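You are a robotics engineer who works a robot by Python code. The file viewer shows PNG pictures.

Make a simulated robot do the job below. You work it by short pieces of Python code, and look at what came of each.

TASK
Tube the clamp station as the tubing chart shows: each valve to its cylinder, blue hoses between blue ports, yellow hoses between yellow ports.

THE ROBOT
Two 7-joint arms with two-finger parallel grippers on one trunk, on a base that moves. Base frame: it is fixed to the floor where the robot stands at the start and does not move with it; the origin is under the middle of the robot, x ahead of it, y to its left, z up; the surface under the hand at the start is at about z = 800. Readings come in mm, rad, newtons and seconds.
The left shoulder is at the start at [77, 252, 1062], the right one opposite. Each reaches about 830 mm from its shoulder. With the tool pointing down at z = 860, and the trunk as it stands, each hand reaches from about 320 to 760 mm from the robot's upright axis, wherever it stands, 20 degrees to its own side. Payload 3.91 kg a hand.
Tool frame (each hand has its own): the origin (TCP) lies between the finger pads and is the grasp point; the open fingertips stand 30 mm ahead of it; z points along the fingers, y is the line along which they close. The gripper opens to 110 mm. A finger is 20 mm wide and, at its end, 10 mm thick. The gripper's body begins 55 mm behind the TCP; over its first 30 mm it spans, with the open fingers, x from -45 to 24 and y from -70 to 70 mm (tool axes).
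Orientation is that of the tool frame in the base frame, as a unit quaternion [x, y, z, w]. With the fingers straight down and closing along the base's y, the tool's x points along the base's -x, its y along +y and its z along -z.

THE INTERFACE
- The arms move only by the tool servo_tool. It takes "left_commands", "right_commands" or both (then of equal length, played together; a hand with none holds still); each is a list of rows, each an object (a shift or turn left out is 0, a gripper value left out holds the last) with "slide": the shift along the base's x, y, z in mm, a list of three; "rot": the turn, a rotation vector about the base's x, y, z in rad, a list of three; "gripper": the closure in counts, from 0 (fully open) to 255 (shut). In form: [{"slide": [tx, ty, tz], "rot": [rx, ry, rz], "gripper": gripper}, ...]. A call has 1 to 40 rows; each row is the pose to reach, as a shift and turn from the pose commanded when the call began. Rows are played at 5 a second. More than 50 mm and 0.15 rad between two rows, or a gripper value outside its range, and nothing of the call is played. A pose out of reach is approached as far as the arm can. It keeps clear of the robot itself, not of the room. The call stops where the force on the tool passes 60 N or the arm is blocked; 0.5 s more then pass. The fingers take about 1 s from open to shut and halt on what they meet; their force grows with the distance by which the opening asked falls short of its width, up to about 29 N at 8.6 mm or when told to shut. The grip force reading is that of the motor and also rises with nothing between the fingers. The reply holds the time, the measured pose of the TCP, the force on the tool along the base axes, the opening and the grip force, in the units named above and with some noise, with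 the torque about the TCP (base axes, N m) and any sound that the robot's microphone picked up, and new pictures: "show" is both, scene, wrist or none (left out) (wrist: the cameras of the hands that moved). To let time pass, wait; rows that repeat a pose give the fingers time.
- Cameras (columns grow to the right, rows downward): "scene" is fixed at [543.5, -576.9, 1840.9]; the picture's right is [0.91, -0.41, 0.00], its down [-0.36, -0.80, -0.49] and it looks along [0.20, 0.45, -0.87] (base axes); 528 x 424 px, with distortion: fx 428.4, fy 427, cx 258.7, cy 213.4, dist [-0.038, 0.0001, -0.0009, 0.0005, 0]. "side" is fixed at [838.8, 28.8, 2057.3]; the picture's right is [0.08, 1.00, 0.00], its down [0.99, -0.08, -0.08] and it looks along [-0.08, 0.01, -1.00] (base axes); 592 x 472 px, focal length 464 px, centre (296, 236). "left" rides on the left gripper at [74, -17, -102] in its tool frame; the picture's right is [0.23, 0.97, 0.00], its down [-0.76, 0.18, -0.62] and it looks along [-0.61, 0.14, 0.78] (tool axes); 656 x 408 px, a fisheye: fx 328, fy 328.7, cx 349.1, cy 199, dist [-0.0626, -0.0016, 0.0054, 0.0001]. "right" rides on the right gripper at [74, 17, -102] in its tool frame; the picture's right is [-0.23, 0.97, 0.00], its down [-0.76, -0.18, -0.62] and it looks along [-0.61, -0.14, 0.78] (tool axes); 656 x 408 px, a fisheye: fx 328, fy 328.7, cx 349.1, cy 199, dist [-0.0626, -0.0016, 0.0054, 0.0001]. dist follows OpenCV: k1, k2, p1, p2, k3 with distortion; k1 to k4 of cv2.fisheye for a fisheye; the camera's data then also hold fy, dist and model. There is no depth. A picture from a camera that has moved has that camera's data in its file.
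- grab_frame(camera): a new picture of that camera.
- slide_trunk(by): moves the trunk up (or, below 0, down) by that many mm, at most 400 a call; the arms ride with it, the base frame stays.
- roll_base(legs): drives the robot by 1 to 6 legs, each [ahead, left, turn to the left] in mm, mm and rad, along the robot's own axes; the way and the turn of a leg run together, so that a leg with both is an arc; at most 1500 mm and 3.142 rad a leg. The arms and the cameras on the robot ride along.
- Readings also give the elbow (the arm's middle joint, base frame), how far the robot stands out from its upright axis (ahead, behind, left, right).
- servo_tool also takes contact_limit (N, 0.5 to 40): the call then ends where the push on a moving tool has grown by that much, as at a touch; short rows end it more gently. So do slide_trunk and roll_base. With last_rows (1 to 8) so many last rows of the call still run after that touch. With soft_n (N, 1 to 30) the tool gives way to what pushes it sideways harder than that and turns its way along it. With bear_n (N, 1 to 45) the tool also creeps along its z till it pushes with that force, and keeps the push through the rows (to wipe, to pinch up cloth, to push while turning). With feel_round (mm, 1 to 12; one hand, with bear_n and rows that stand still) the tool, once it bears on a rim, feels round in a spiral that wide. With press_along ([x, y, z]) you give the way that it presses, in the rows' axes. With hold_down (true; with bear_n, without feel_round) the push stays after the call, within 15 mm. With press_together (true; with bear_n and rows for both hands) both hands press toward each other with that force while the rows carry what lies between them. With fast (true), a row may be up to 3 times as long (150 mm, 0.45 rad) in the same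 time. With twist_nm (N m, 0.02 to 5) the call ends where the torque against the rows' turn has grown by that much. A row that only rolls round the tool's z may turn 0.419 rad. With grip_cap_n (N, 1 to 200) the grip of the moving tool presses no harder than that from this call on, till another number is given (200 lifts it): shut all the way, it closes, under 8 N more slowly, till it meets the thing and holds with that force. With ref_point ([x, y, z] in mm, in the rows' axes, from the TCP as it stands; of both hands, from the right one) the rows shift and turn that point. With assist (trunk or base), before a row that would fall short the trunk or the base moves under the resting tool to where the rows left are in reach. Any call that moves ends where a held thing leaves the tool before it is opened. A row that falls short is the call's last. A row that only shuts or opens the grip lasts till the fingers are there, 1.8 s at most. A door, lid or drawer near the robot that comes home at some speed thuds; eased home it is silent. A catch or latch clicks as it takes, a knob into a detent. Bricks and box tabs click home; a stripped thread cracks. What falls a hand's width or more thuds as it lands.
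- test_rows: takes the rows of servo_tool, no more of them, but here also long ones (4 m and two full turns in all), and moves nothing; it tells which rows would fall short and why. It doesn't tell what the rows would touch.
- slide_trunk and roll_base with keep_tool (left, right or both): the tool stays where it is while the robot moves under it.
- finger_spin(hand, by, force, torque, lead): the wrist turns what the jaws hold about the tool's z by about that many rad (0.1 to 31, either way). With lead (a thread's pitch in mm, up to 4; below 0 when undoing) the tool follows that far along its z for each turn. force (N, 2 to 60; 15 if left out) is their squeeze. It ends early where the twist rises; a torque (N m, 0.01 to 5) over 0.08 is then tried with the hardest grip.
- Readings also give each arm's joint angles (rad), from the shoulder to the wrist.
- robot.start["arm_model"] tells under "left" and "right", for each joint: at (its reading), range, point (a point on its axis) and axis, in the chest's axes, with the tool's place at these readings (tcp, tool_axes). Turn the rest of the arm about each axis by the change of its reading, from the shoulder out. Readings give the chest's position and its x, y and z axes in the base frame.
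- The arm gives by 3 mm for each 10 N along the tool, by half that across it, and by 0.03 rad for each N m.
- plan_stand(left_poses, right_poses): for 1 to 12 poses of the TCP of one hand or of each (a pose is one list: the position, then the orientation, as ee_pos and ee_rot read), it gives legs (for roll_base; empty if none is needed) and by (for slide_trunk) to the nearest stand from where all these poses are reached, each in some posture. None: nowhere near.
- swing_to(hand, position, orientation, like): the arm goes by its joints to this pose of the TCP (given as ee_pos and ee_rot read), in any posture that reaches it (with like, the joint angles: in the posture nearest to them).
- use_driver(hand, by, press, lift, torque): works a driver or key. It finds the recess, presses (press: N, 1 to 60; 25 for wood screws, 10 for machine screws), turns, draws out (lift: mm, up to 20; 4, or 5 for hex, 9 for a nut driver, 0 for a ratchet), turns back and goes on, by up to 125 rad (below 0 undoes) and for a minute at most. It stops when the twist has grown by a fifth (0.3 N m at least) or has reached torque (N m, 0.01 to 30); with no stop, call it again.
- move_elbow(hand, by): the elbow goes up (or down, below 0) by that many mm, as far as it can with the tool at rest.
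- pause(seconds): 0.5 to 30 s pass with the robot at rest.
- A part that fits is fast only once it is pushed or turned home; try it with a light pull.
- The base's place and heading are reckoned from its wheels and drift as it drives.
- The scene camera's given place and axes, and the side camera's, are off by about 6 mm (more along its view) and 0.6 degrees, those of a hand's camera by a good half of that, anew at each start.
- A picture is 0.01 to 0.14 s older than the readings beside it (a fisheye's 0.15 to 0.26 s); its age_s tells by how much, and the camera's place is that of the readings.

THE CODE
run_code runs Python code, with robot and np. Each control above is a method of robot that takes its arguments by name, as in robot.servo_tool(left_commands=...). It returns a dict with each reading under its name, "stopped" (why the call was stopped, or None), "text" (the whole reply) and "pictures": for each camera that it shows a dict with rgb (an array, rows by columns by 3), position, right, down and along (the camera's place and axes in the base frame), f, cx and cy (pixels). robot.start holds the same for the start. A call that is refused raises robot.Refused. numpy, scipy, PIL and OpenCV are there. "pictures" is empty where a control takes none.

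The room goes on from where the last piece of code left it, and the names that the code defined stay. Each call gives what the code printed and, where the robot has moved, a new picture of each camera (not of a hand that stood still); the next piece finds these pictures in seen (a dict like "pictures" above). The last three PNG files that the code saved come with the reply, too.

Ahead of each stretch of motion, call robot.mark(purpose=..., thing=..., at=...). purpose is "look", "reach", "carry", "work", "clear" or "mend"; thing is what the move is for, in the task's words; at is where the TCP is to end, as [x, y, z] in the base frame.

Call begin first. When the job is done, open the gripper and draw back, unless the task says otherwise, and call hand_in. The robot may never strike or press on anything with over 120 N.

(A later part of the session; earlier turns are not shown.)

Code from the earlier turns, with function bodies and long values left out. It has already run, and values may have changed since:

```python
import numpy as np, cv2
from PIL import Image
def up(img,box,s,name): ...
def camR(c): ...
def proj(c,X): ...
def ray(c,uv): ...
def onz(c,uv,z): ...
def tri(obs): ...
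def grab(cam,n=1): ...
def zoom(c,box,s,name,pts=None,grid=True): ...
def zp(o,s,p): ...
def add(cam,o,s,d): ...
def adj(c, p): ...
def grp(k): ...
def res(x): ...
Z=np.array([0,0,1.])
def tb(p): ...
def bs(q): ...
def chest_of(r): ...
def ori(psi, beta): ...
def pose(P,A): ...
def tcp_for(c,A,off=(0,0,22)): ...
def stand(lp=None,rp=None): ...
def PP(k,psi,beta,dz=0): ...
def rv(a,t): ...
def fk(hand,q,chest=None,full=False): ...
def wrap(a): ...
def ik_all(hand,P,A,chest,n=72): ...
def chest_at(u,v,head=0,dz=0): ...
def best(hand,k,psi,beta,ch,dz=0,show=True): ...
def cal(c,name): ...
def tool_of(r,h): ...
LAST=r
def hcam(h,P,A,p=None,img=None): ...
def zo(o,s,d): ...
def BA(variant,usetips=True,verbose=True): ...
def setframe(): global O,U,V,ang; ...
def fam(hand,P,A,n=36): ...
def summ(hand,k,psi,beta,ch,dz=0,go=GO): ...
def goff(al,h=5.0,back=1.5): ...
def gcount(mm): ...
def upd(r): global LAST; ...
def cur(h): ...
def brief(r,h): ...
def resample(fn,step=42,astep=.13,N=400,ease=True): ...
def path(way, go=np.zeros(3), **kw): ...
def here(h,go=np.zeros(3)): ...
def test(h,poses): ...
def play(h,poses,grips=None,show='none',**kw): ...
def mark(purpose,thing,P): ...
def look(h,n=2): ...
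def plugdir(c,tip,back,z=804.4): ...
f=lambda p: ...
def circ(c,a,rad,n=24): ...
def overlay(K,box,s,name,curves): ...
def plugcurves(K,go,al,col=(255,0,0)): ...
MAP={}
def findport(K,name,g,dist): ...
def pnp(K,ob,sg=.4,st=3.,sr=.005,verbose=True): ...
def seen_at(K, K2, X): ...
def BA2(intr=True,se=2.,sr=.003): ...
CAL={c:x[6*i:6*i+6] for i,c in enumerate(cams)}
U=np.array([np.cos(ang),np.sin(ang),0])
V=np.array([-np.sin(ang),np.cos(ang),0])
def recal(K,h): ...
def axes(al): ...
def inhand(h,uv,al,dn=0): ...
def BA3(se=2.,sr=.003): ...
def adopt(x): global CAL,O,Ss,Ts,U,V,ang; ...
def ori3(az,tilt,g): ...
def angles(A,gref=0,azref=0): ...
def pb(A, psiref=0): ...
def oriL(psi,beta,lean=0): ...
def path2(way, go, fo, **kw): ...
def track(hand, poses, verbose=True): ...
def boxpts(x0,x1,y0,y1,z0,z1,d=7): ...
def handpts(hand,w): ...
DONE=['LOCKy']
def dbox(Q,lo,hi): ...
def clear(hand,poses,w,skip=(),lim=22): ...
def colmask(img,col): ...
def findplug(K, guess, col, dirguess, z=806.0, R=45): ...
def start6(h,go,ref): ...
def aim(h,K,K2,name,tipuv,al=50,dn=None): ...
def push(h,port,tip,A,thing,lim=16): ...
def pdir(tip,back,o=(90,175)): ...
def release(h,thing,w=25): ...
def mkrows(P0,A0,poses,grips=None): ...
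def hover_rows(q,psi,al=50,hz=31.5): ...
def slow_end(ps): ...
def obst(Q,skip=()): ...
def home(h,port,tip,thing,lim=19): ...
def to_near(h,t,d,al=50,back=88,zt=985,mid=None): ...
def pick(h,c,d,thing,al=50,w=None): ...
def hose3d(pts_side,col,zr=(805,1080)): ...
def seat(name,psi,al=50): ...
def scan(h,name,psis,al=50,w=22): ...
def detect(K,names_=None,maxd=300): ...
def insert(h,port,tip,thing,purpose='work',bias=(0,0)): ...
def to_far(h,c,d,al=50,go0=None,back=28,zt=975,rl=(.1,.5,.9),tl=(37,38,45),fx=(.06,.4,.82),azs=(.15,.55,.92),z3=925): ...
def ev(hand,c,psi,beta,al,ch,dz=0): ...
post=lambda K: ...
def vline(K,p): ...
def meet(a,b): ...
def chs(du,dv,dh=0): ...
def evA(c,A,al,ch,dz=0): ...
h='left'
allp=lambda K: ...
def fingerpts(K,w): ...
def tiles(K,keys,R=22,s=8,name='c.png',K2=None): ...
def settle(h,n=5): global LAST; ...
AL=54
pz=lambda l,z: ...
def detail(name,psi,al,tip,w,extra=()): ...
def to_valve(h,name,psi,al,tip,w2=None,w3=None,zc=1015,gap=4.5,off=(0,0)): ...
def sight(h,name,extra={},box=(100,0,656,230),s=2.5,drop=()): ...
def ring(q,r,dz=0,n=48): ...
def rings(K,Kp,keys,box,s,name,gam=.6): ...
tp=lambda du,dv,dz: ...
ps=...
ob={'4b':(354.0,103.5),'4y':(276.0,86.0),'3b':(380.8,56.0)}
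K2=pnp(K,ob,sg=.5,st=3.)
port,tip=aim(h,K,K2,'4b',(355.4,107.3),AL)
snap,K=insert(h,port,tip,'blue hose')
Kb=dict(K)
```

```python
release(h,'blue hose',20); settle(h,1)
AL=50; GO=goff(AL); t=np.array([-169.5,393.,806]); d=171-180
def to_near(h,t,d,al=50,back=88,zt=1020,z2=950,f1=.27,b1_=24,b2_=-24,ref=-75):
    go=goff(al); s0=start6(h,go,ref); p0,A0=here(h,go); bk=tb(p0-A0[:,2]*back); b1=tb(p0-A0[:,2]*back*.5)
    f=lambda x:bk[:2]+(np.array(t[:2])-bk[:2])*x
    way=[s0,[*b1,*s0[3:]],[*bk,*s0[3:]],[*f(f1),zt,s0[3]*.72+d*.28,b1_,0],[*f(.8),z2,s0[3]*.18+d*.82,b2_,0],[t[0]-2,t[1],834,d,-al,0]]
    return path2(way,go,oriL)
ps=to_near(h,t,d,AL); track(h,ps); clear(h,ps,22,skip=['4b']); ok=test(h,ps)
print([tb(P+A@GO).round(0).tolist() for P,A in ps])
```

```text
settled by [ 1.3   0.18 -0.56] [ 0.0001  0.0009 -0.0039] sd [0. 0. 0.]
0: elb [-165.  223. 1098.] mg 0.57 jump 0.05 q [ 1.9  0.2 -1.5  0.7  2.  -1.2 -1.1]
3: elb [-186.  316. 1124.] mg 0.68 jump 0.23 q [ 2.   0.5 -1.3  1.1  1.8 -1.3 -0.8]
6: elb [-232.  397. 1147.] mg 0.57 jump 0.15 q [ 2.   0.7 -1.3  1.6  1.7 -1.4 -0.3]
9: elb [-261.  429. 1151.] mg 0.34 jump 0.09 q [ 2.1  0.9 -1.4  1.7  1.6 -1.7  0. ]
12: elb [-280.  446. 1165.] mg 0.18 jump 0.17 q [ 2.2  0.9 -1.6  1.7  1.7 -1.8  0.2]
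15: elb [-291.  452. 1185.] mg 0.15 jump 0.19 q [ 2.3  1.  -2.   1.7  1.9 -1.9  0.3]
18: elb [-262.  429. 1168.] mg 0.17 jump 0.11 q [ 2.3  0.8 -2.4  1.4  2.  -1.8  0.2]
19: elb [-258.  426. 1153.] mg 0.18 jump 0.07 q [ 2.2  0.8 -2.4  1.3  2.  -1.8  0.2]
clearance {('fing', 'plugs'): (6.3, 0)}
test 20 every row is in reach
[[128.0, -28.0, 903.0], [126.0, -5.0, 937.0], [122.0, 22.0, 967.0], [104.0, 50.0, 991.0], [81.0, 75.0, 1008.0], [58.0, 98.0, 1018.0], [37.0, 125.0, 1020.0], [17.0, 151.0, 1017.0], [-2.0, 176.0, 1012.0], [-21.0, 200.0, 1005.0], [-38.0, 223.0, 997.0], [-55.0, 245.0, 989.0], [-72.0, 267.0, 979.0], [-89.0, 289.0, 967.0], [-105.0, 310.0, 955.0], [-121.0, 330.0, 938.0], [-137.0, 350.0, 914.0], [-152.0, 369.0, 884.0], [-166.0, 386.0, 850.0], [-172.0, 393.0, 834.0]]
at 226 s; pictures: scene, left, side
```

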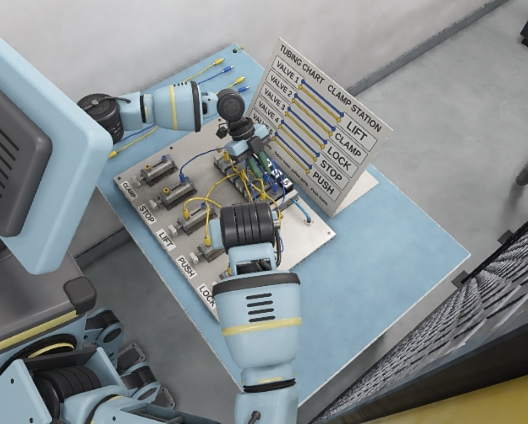

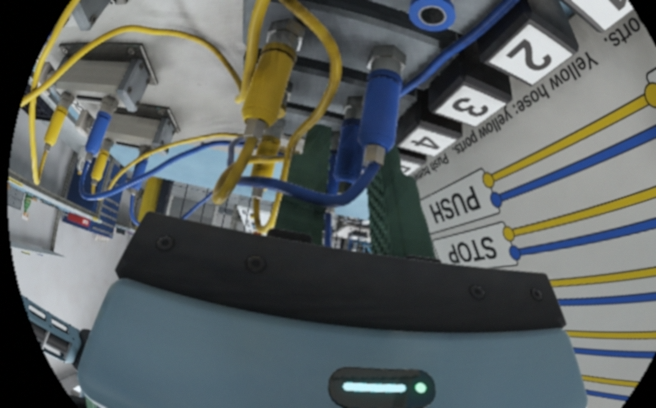

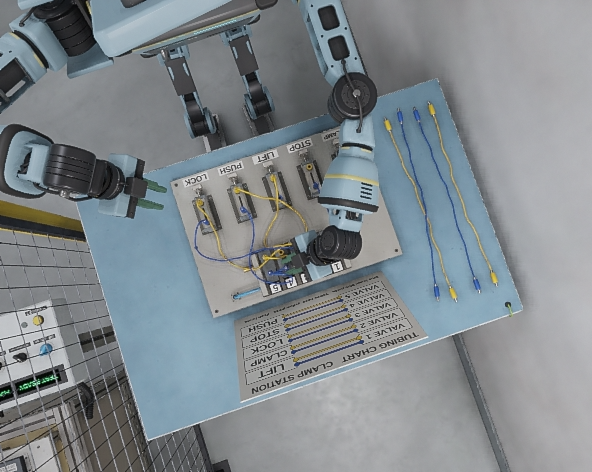

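```python
def to_near(h,t,d,al=50,back=84,zt=1020,z2=950,f1=.27,b1_=24,b2_=-24,ref=-75,upb=10):
    go=goff(al); s0=start6(h,go,ref); p0,A0=here(h,go); bk=tb(p0-A0[:,2]*back+Z*upb); b1=tb(p0-A0[:,2]*back*.5+Z*upb*.8)
    f=lambda x:bk[:2]+(np.array(t[:2])-bk[:2])*x
    way=[s0,[*b1,*s0[3:]],[*bk,*s0[3:]],[*f(f1),zt,s0[3]*.72+d*.28,b1_,0],[*f(.8),z2,s0[3]*.18+d*.82,b2_,0],[t[0]-2,t[1],834,d,-al,0]]
    return path2(way,go,oriL)
ps=to_near(h,t,d,AL); clear(h,ps,22,skip=['4b']); ok=test(h,ps)
if ok:
    Af=ori(d,-AL); mark('reach','blue hose',bs(t)-Af@GO)
    play(h,ps,grips=[None]*5+[gcount(25)]*(len(ps)-5))
    K=look(h,1); K=look(h,2); c,dd=findplug(K,t,'b',180,R=25)
    T=adj(grab('side',4),CAL['side']); S=adj(grab('scene',4),CAL['scene'])
    zoom(T,(225,150,385,310),7,'a.png'); zoom(S,(160,110,320,240),7,'b.png')
```

```text
clearance {('fing', 'plugs'): (8.7, 0)}
test 20 every row is in reach
t 230.4 stop: None | tcp [-154.9  389.7  856.3] F [0.3, -0.2, 0.2]  w 25.7 gf 0.1 elb [-267.  436. 1134.] q [ 2.07  0.88 -2.18  1.32  1.93 -1.88  0.2 ] chest z 1151.1
   >> left joints allow a turn about the tool's z of: [3.142, -2.793]
   err [-0.6 -0.7  0.8] [ 0.006  0.007 -0.001]
plug at [-171.1  393.2] dir 172.4 / 172.2 len 28.9 wid 13.5
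at 230 s; pictures: scene, left, side, a.png, b.png
```

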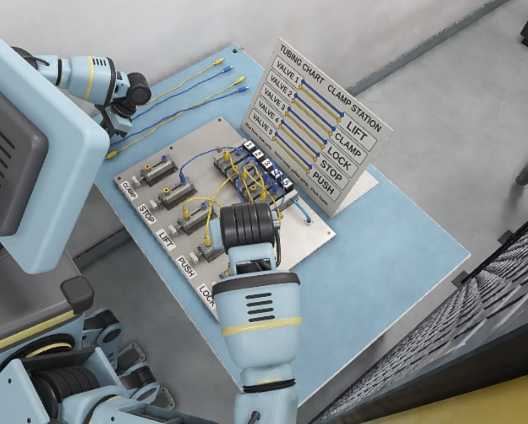

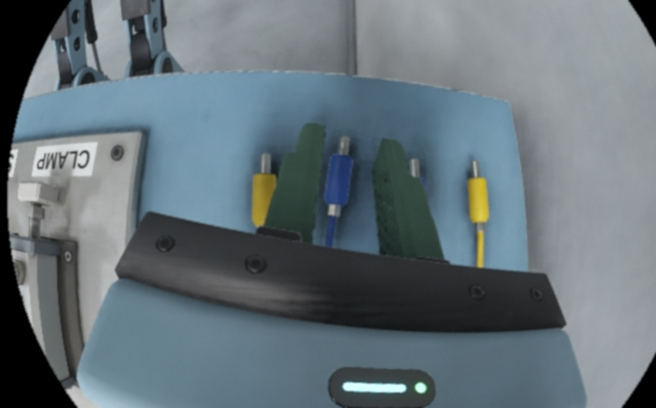

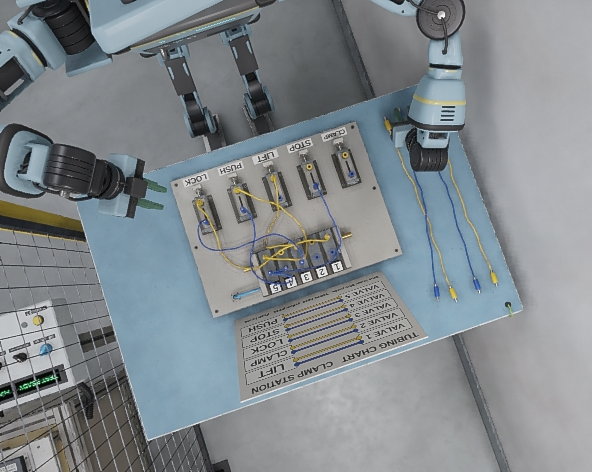

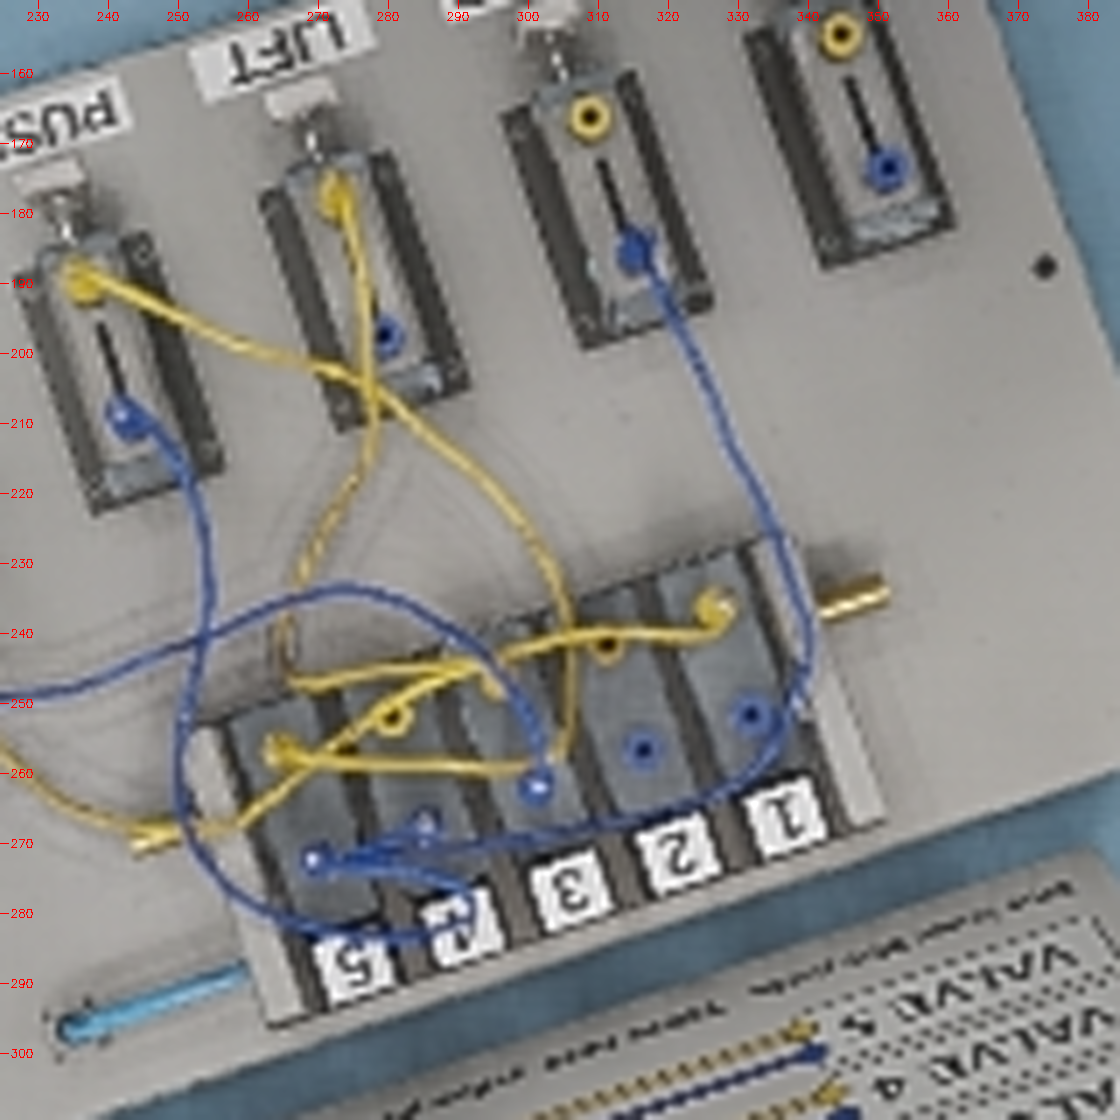

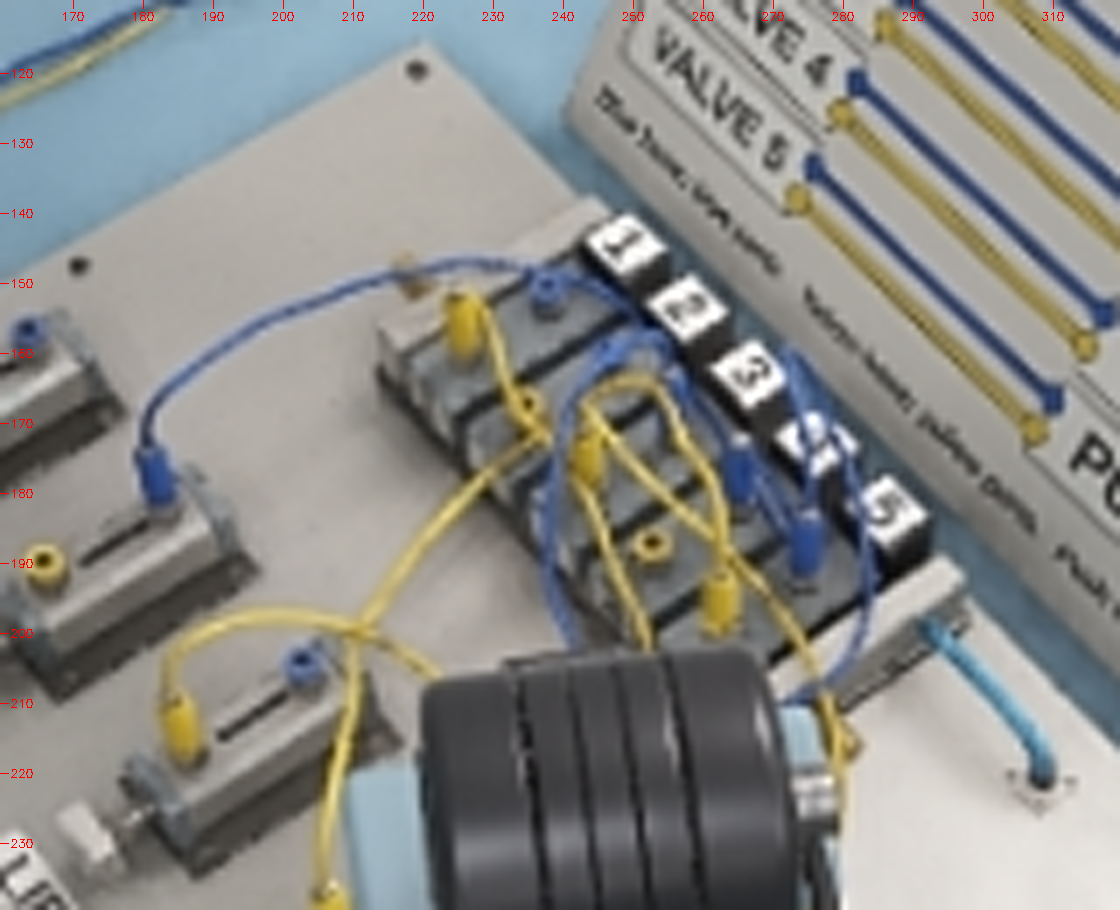

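```python
r=pick(h,c,dd,'blue hose',AL)
s0=start6(h,GO,0); print(np.round(s0,1)); psi=-78; q=np.array(MAP['LIFTb'])
way=[s0,[s0[0],s0[1]-1,835,s0[3],-48,0],[-178,350,905,-14,-24,0],[-172,230,975,-38,6,0],[-115,90,1010,-64,30,0],[-54,14,975,-76,39,0],[q[0],q[1]+6,935,psi,40,0],[q[0],q[1]+1,q[2]+44,psi,40,0],[q[0],q[1],q[2]+33.5,psi,40,0]]
ps=slow_end(path2(way,GO,oriL)); track(h,ps); clear(h,ps,12,skip=['LIFTb']); ok=test(h,ps)
hose3d([(277.5,197),(276,190),(278,205),(322,200),(328,212),(335,226)],'y'); hose3d([(322,200),(328,212),(335,226),(340,240)],'b')
```

```text
t 233.3 stop: None | tcp [-151.8  390.2  827.7] F [0.0, 0.6, 0.7]  w 11.5 gf 28.9 elb [-262.  428. 1119.] q [ 2.    0.85 -2.17  1.26  1.92 -1.83  0.18] chest z 1151.1
   >> left joints allow a turn about the tool's z of: [3.142, -2.793]
   >> a touch in row 9; it went on from row 11
grasp at [-169.1  392.6  806.1]
[-169.1  392.6  806.1   -7.4  -49.7    0.4]
0: elb [-270.  438. 1129.] mg 0.15 jump 0.06 q [ 2.   0.9 -2.1  1.3  1.9 -1.9  0.2]
3: elb [-340.  487. 1165.] mg 0.23 jump 0.14 q [ 2.3  1.2 -2.   1.8  1.8 -1.8  0.4]
6: elb [-372.  499. 1188.] mg 0.38 jump 0.09 q [ 2.5  1.2 -2.   2.1  1.7 -1.6  0.4]
9: elb [-373.  499. 1191.] mg 0.19 jump 0.06 q [ 2.5  1.2 -1.9  2.3  1.7 -1.5  0.4]
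12: elb [-342.  486. 1185.] mg 0.18 jump 0.07 q [ 2.3  1.2 -1.7  2.3  1.7 -1.2  0.2]
15: elb [-279.  444. 1176.] mg 0.39 jump 0.14 q [ 2.2  0.9 -1.6  2.1  1.7 -1.  -0.1]
18: elb [-232.  395. 1168.] mg 0.62 jump 0.11 q [ 2.2  0.7 -1.9  1.9  1.9 -0.6 -0.4]
20: elb [-229.  392. 1156.] mg 0.62 jump 0.01 q [ 2.1  0.7 -1.9  1.9  1.8 -0.6 -0.4]
clearance {}
test 21 every row is in reach
(277.5, 197) [[-45.0, -5.0, 897.0]]
(276, 190) [[-61.0, -3.0, 911.0]]
(278, 205) [[-35.0, -9.0, 829.0], [-28.0, -10.0, 877.0]]
(322, 200) []
(328, 212) []
(335, 226) []
(322, 200) []
(328, 212) []
(335, 226) []
(340, 240) []
at 233 s; pictures: scene, left, side, a.png
```

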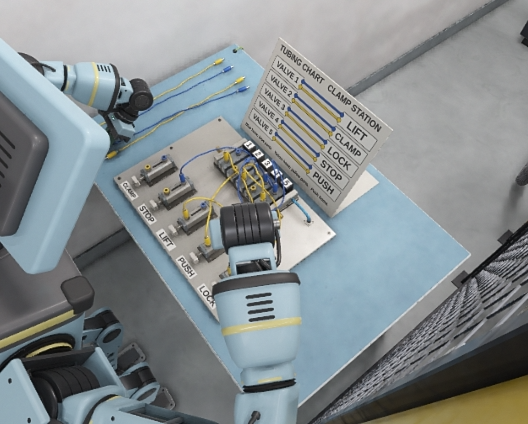

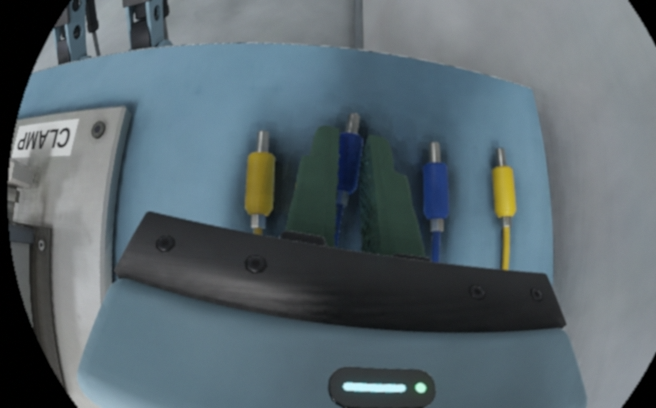

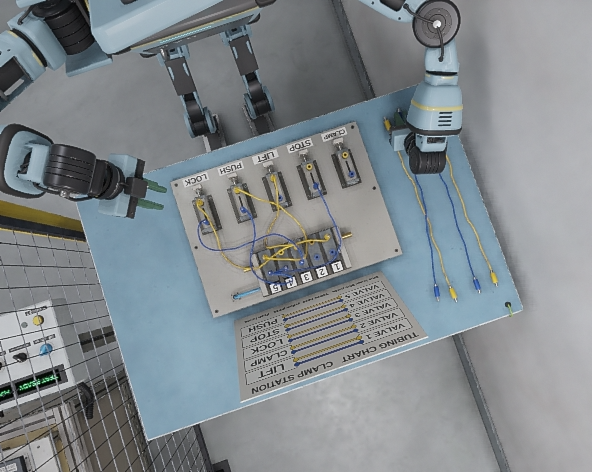

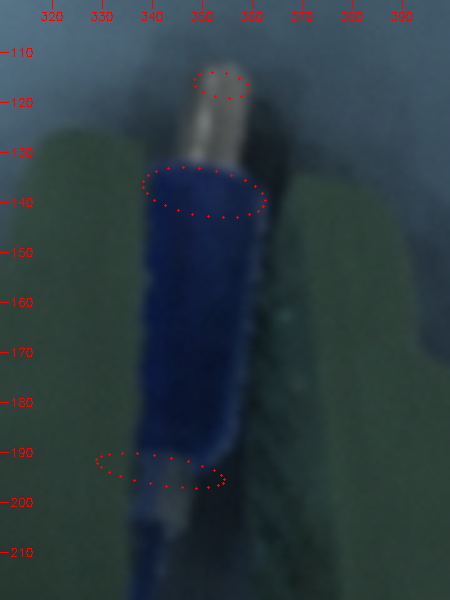

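```python
def elbmax(hand,poses):
    q=np.array(LAST[hand+'_joint angles']); E=[];M=[]
    for P,A in poses:
        sols=ik_all(hand,P,A,chest_of(LAST),72)
        if not sols: return 'NONE'
        s=min(sols,key=lambda s:np.sum((s[0]-q)**2*[3,3,1,1,.5,.5,.5])+4*max(0,.15-s[1])**2*10); q=s[0]
        E.append((tb(s[2])[1],max(tb(x[2])[1] for x in sols))); M.append(s[1])
    E=np.array(E); return 'elbow v %.0f (bound %.0f) margin %.2f n %d'%(E[:,0].max(),E[:,1].max(),min(M),len(poses))
tail=[[-54,14,975,-76,39,0],[q[0],q[1]+6,935,psi,40,0],[q[0],q[1]+1,q[2]+44,psi,40,0],[q[0],q[1],q[2]+33.5,psi,40,0]]
cands={'a':[[-178,340,895,-10,-38,0],[-178,215,960,-22,-20,0],[-125,80,1005,-58,18,0]],
       'b':[[-180,335,890,-8,-42,0],[-190,205,950,-12,-28,0],[-135,70,1005,-55,10,0]],
       'c':[[-172,340,895,-12,-36,0],[-160,215,965,-28,-14,0],[-110,80,1005,-60,22,0]]}
for k,w in cands.items():
    way=[s0,[s0[0],s0[1]-1,835,s0[3],-49,0]]+w+tail
    ps=slow_end(path2(way,GO,oriL)); print(k,elbmax(h,ps)); clear(h,ps,12,skip=['LIFTb']); test(h,ps)
K=look(h,2); zoom(K,(300,0,420,70),8,'a.png')
for p in ((348.5,5),(349,40),(362,5),(362,40)): print(p,tb(onz(K,p,0)[0]).round(0),tb(onz(K,p,80)[0]).round(0))
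```

```text
a elbow v 465 (bound 470) margin 0.13 n 21
clearance {}
test 21 every row is in reach
b elbow v 454 (bound 462) margin 0.13 n 23
clearance {}
test 23 every row is in reach
c elbow v 466 (bound 471) margin 0.13 n 21
clearance {}
test 21 every row is in reach
(348.5, 5) [-1092.   525.    -0.] [-1011.   512.    80.]
(349, 40) [-896.  530.    0.] [-831.  516.   80.]
(362, 5) [-1103.   581.    -0.] [-1021.   563.    80.]
(362, 40) [-904.  579.   -0.] [-838.  561.   80.]
at 233 s; pictures: scene, side, a.png
```

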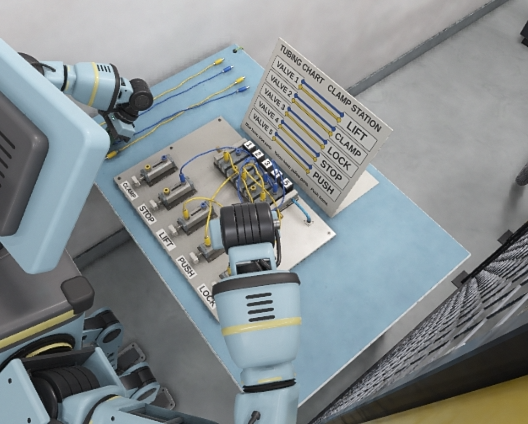

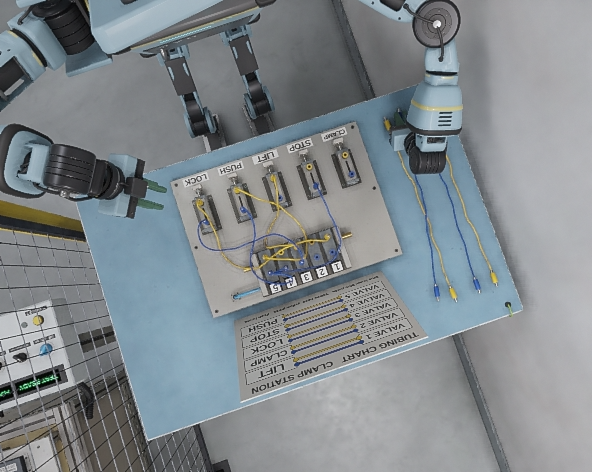

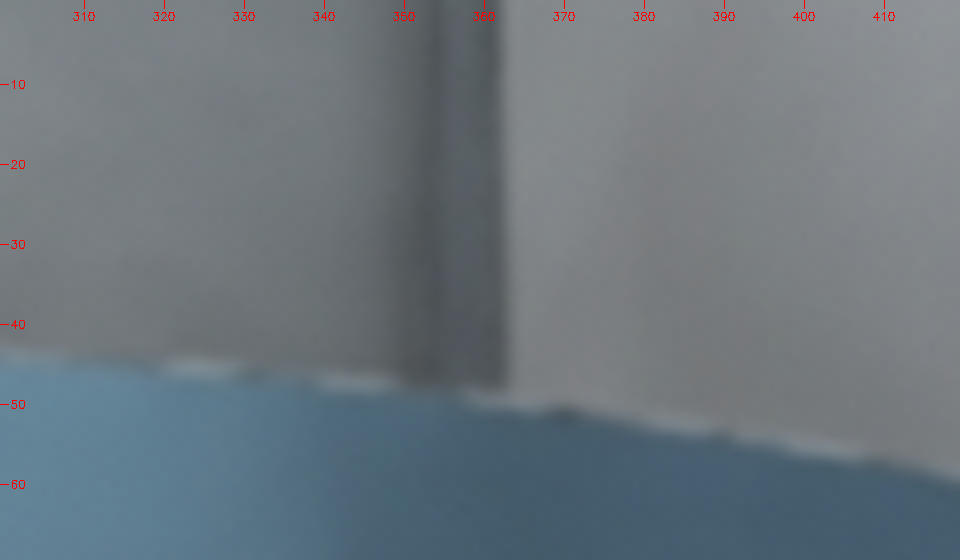

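```python
tail=[[-54,20,975,-76,39,0],[q[0],q[1]+11,930,psi,40,0],[q[0],q[1]+8,q[2]+42,psi,40,0],[q[0],q[1]+.5,q[2]+32.5,psi,40,0]]
way=[s0,[s0[0],s0[1]-1,835,s0[3],-49,0]]+cands['a']+tail
ps=path2(way,GO,oriL); A1=ps[-1][1]
ps=ps[:-1]+[(bs([q[0],q[1]+8,q[2]+37])-A1@GO,A1),ps[-1]]
print([tb(P+A@GO).round(0).tolist() for P,A in ps[-6:]]); ok=test(h,ps)
mark('carry','blue hose',ps[-1][0]); play(h,ps)
K,K2,ob=sight(h,'LIFTb')
```

```text
[[-85.0, 44.0, 996.0], [-63.0, 28.0, 985.0], [-49.0, 14.0, 953.0], [-48.0, 9.0, 911.0], [-48.0, 8.0, 900.0], [-48.0, 0.0, 895.0]]
test 21 every row is in reach
t 237.9 stop: None | tcp [-53.3  20.4 912.8] F [0.0, 0.3, -0.5]  w 11.5 gf 29.4 elb [-238.  401. 1114.] q [ 1.93  0.75 -1.7   1.87  1.69 -0.73 -0.37] chest z 1150.9
   >> left joints allow a turn about the tool's z of: [2.618, -4.189]
   err [-0.5 -1.2 -0. ] [-0.004  0.002 -0.006]
settled by [ 1.07  2.12 -1.15] [-0.0005 -0.0022  0.0012] sd [0. 0. 0.]
settled by [0. 0. 0.] [0. 0. 0.] sd [0. 0. 0.]
pnp shift [-0.06 -0.09  0.13] rot [-0.0001 -0.     -0.    ] {'LIFTb': [-0.0, 0.0]}
at 238 s; pictures: scene, left, side, b.png, a.png
```

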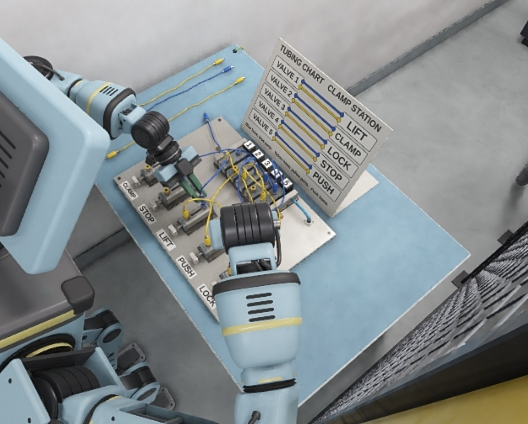

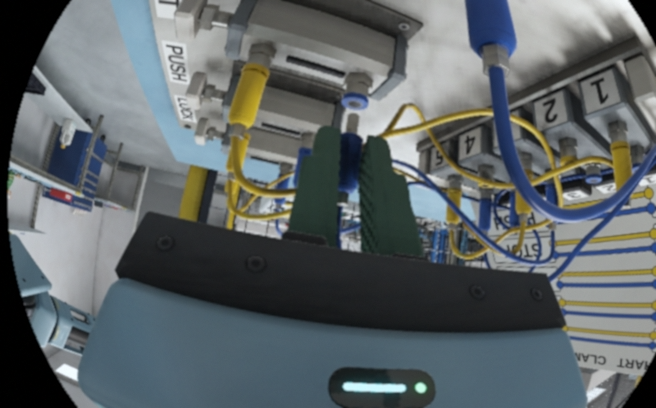

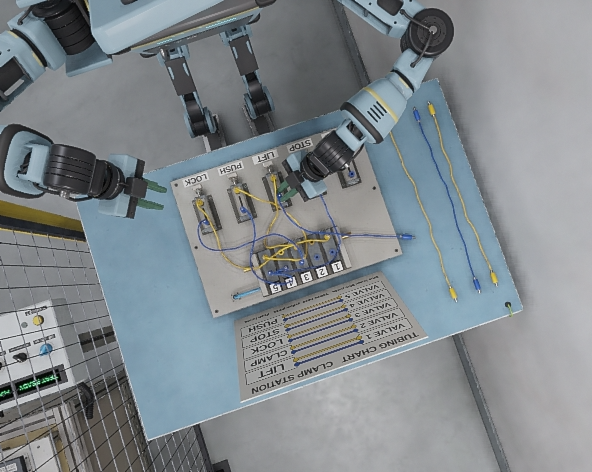

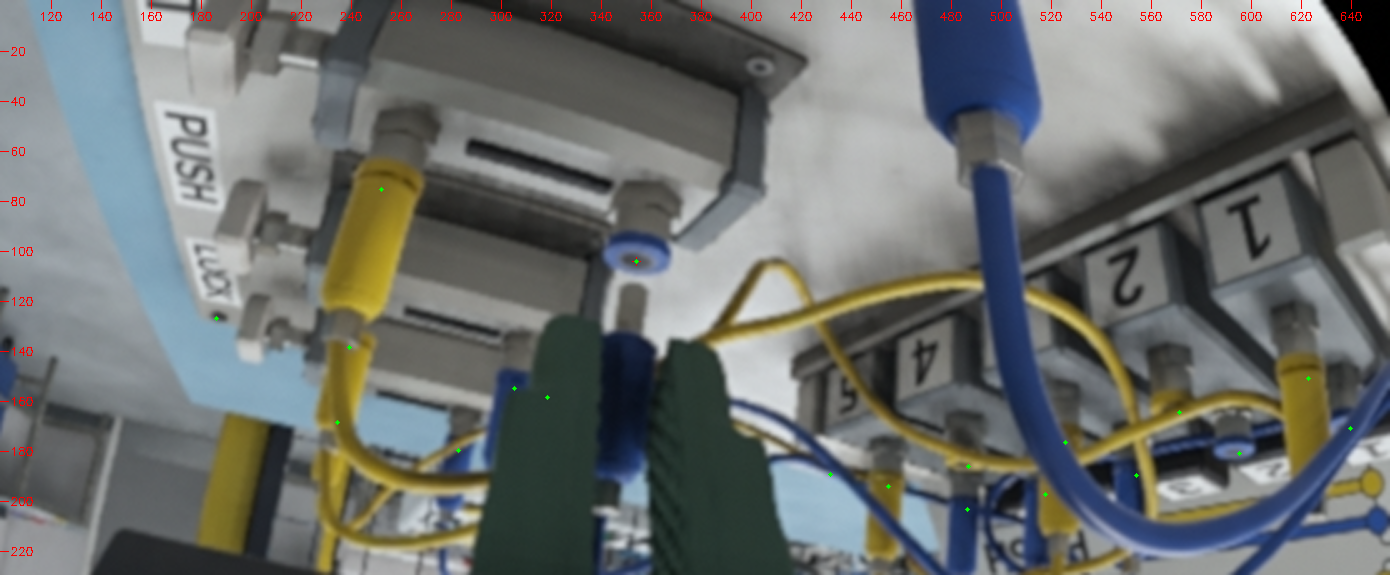

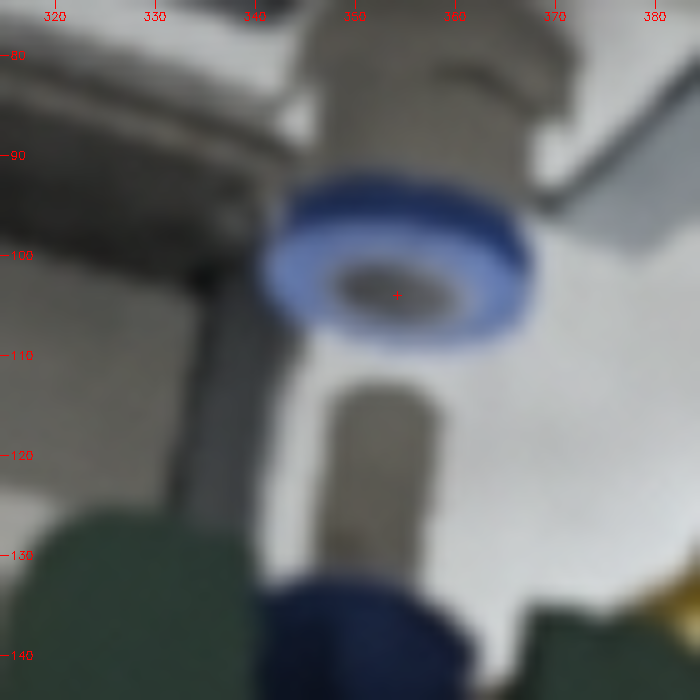

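```python
ob={'LIFTb':(354.1,103.3),'LIFTy':(253.3,74.8),'2b':(593.6,179.0)}
K2=pnp(K,ob,sg=.5); port,tip=aim(h,K,K2,'LIFTb',(353.0,115.3),AL)
rings(K,K2,['LIFTb','LIFTy','2b','STOPb','1y','PUSHb','5y'],(220,0,650,230),3.3,'a.png')
T=adj(grab('side',4),CAL['side']); S=adj(grab('scene',4),CAL['scene'])
im1=zoom(T,(330,200,430,270),7,None); im2=zoom(S,(170,95,270,165),7,None); Image.fromarray(np.hstack([im1,im2])).save('b.png')
cf,df=findplug(T,tb(onz(T,(406,237),806)[0]),'b',70)
```

```text
pnp shift [-0.64  1.59  1.55] rot [-0.0005  0.0001  0.0025] {'LIFTb': [0.0, -0.1], 'LIFTy': [-0.0, 0.0], '2b': [0.0, 0.1]}
tip in tool [10.39 -0.41 46.74] tip - port [-0.19  1.97  8.11]
plug at [154.8 296.2] dir 67.9 / 67.1 len 26.9 wid 13.6
at 238 s; pictures: a.png, b.png
```

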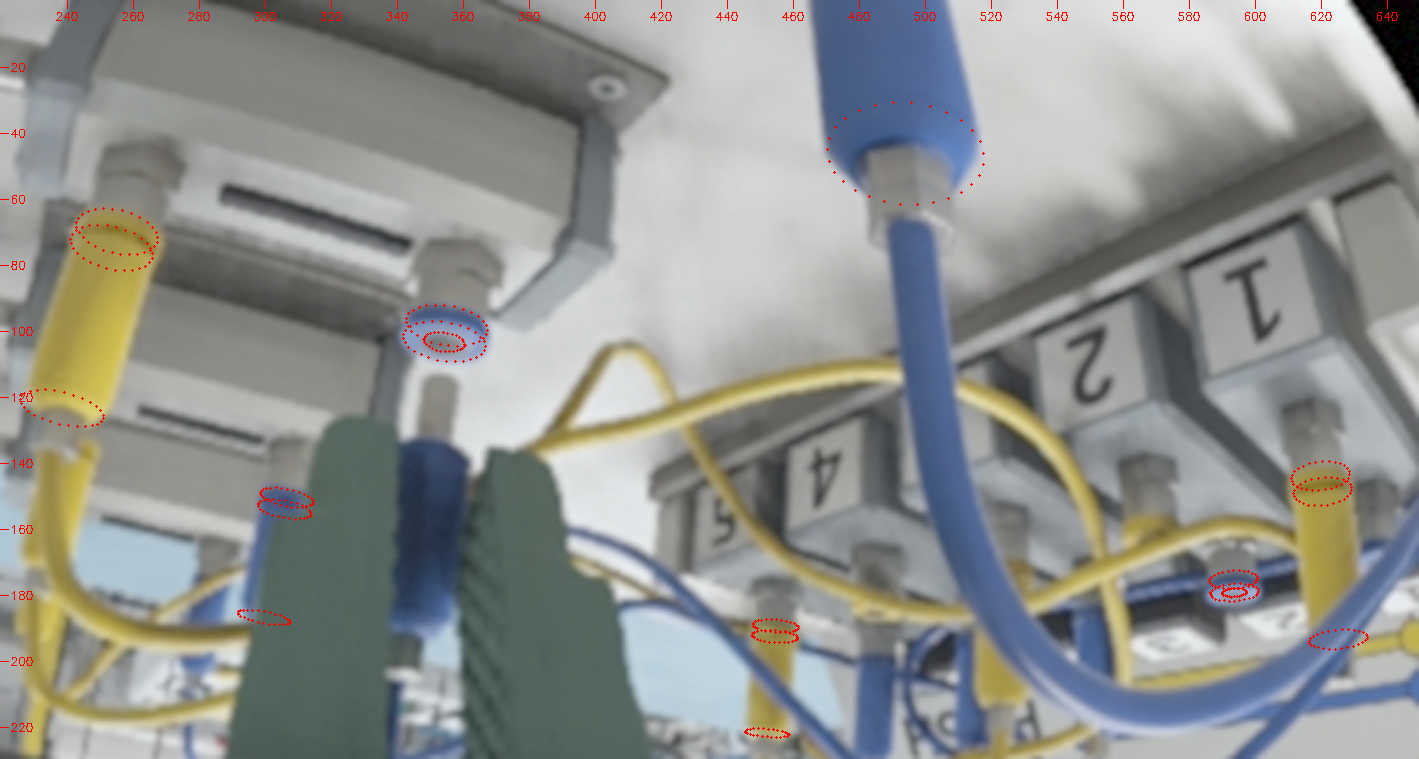

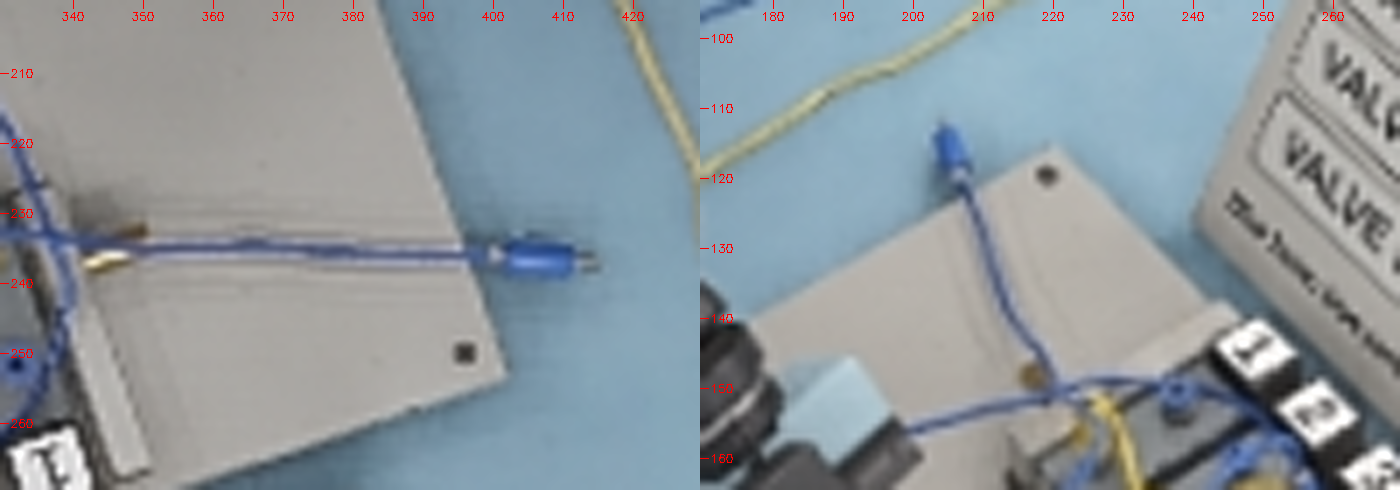

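```python
def insert(h,port,tip,thing,purpose='work',bias=(0,0),box=(290,60,420,170)):
    A=cur(h)[1]; p0=here(h,tip)[0]; H=p0[2]-port[2]; tg=port+U*bias[0]+V*bias[1]
    zs=([max(H-2,2.5),max((H-.5)/2,2)] if H>2 else [H+1.5,H+1.5])+[1.5,-1,-3.5,-6,-8.5]
    ps=[(tcp_for(tg+Z*d,A,tip),A) for d in zs]
    mark(purpose,thing,tcp_for(port-Z*12,A,tip))
    r=upd(robot.servo_tool(**{h+'_commands':mkrows(*cur(h),ps)},contact_limit=9)); brief(r,h)
    d=tb(here(h,tip)[0])-tb(port); print('tip - port',d.round(2)); snap=False
    if d[2]<-3.2: snap=home(h,port,tip,thing)
    K=look(h,1); K=look(h,2); zoom(gam(K),box,7,'a.png'); print('SNAP',snap); return snap,K
def gam(K,g=.65):
    Kb=dict(K); Kb['rgb']=np.clip((K['rgb']/255.)**g*255,0,255).astype(np.uint8); return Kb
snap,K=insert(h,port,tip,'blue hose')
if snap: DONE.append('LIFTb')
```

```text
t 239.6 stop: None | tcp [-53.8  21.1 899.7] F [0.7, 4.1, 6.1]  w 11.5 gf 29.1 elb [-237.  402. 1104.] q [ 1.91  0.75 -1.71  1.86  1.66 -0.71 -0.37] chest z 1151.0
   >> left joints allow a turn about the tool's z of: [2.618, -4.189]
tip - port [-1.91  0.91 -3.85]
t 241.3 stop: stopped in row 6 (left hand): the force on the tool changed by as much as was asked; the commanded pose now lies on the row's line, as far along as the tool got | tcp [-52.8  23.5 893.9] F [-2.1, 1.7, 1.7]  w 11.5 gf 29.0 elb [-236.  397. 1098.] q [ 1.89  0.74 -1.7   1.85  1.65 -0.71 -0.38] chest z 1150.8
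   >> left joints allow a turn about the tool's z of: [2.618, -4.189]
   >> heard: snap
   >> stopped in row 6 (left hand): the force on the tool changed by as much as was asked; the commanded pose now lies on the row's line, as far along as the tool got
tip - port [-1.14  3.28 -9.64]
SNAP True
at 241 s; pictures: scene, left, side, a.png
```

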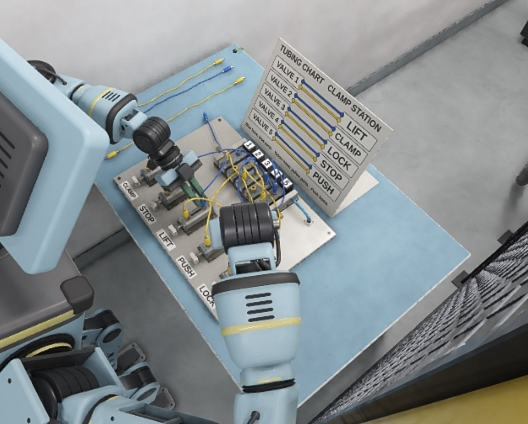

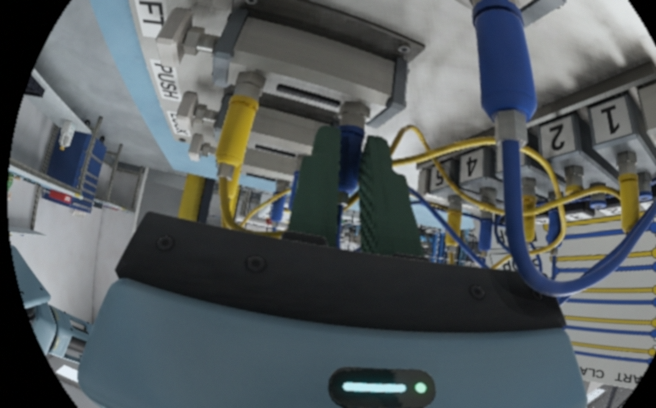

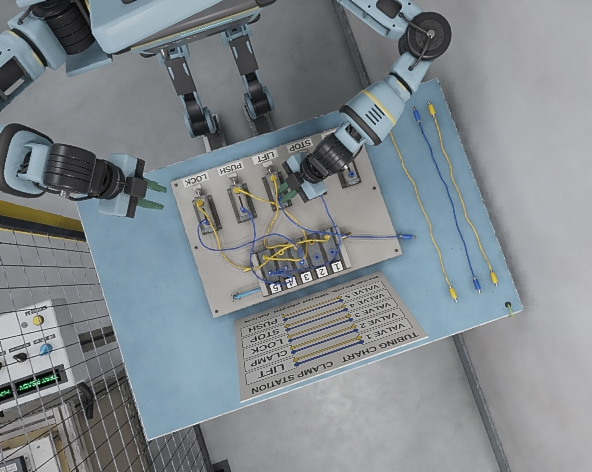

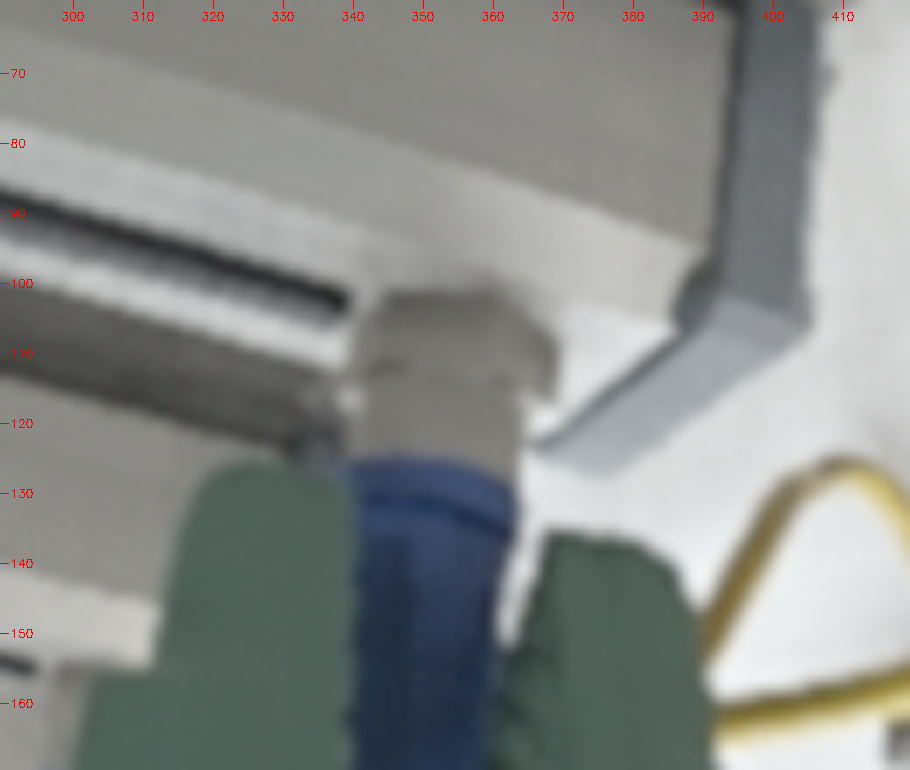

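```python
release(h,'blue hose',24)
T=adj(grab('side',3),CAL['side']); cf,df=findplug(T,cf,'b',70); cf=cf+[1.5,2,0]
ps=to_far(h,cf,df,AL,back=75,zt=1015,fx=(.1,.45,.85),z3=945); print(elbmax(h,ps)); track(h,ps); clear(h,ps,25,skip=['LIFTb']); ok=test(h,ps)
Af=ori3(df,AL,180); fin=[(bs(cf)-Af@GO,Af)]; clear(h,fin,25); test(h,[ps[5],ps[10],ps[-1]]+fin)
print([tb(P+A@GO).round(0).tolist() for P,A in ps])
```

```text
plug at [154.3 297.1] dir 69.4 / 67.4 len 25.5 wid 13.7
elbow v 445 (bound 446) margin 0.24 n 21
0: elb [-247.  410. 1098.] mg 0.63 jump 0.09 q [ 1.9  0.8 -1.6  1.9  1.7 -0.8 -0.4]
3: elb [-275.  442. 1123.] mg 0.49 jump 0.13 q [ 1.9  0.9 -1.4  2.   1.6 -1.  -0.2]
6: elb [-276.  443. 1133.] mg 0.43 jump 0.09 q [ 2.   0.9 -1.4  2.1  1.2 -1.2 -0.2]
9: elb [-259.  427. 1133.] mg 0.50 jump 0.08 q [ 2.   0.9 -1.4  2.   1.  -1.4 -0.4]
12: elb [-233.  397. 1122.] mg 0.37 jump 0.10 q [ 1.9  0.7 -1.3  1.8  0.9 -1.6 -0.6]
15: elb [-209.  357. 1100.] mg 0.25 jump 0.12 q [ 1.9  0.6 -1.4  1.5  0.7 -1.8 -1. ]
18: elb [-190.  302. 1063.] mg 0.34 jump 0.15 q [ 1.8  0.4 -1.4  1.1  0.5 -1.7 -1.3]
20: elb [-185.  260. 1040.] mg 0.48 jump 0.11 q [ 1.7  0.3 -1.4  0.8  0.4 -1.5 -1.4]
clearance {('fing', 'plugs'): (19.9, 0)}
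test 21 every row is in reach
clearance {('fing', 'table'): (0.5, 0), ('fing', 'plate'): (6.5, 0), ('body', 'plate'): (17.4, 0), ('body', 'valves'): (21.1, 0), ('wrist', 'plugs'): (16.7, 0)}
test 4 every row is in reach
[[-54.0, 13.0, 892.0], [-59.0, 37.0, 924.0], [-57.0, 55.0, 959.0], [-45.0, 65.0, 985.0], [-33.0, 77.0, 996.0], [-21.0, 92.0, 1002.0], [-9.0, 106.0, 1007.0], [3.0, 120.0, 1011.0], [15.0, 134.0, 1013.0], [28.0, 149.0, 1015.0], [41.0, 164.0, 1015.0], [53.0, 179.0, 1012.0], [66.0, 193.0, 1006.0], [78.0, 208.0, 997.0], [91.0, 223.0, 985.0], [104.0, 238.0, 970.0], [118.0, 255.0, 953.0], [132.0, 271.0, 925.0], [142.0, 283.0, 888.0], [152.0, 294.0, 851.0], [156.0, 299.0, 834.0]]
at 242 s; pictures: scene, left, side
```

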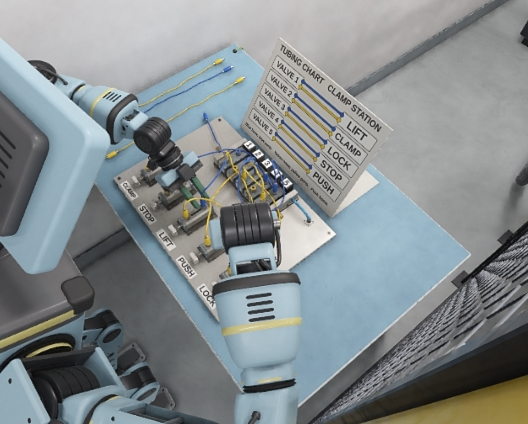

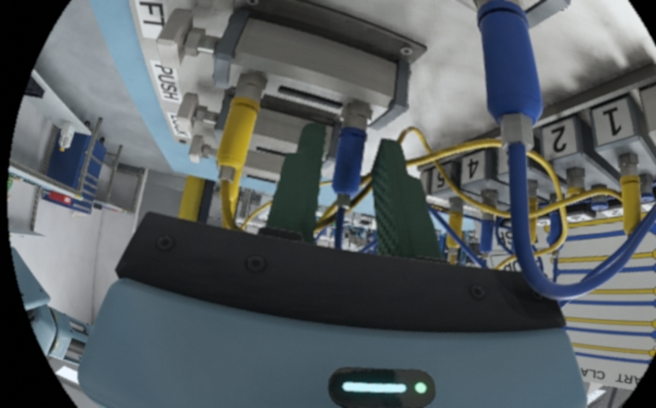

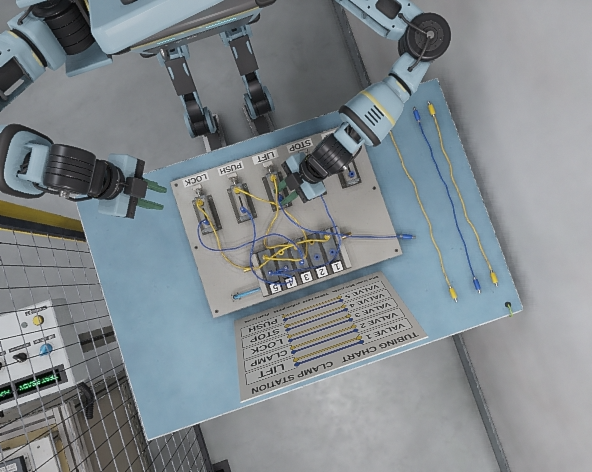

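```python
mark('reach','blue hose',fin[0][0]); play(h,ps,grips=[None]*4+[gcount(26)]*(len(ps)-4))
K=look(h,1); K=look(h,2); c,dd=findplug(K,cf,'b',df,R=30)
zoom(gam(K),(250,70,450,260),5,'a.png',[proj(K,bs(c))[0]])
T=adj(grab('side',3),CAL['side']); S=adj(grab('scene',3),CAL['scene'])
im1=zoom(T,(300,180,430,290),5,None); im2=zoom(S,(150,75,280,185),5,None); Image.fromarray(np.hstack([im1,im2])).save('b.png')
```

```text
t 246.5 stop: None | tcp [149.8 283.3 856.6] F [0.2, -0.3, -0.7]  w 25.4 gf 0.0 elb [-166.  247. 1102.] q [ 1.96  0.23 -2.13  0.78  1.06 -1.34 -1.17] chest z 1150.5
   >> left joints allow a turn about the tool's z of: [1.745, -4.363]
   err [0.3 0.7 1.1] [-0.003 -0.003 -0.002]
plug at [153.6 300.7] dir 70.5 / 69.5 len 26.9 wid 12.5
at 247 s; pictures: scene, left, side, a.png, b.png
```

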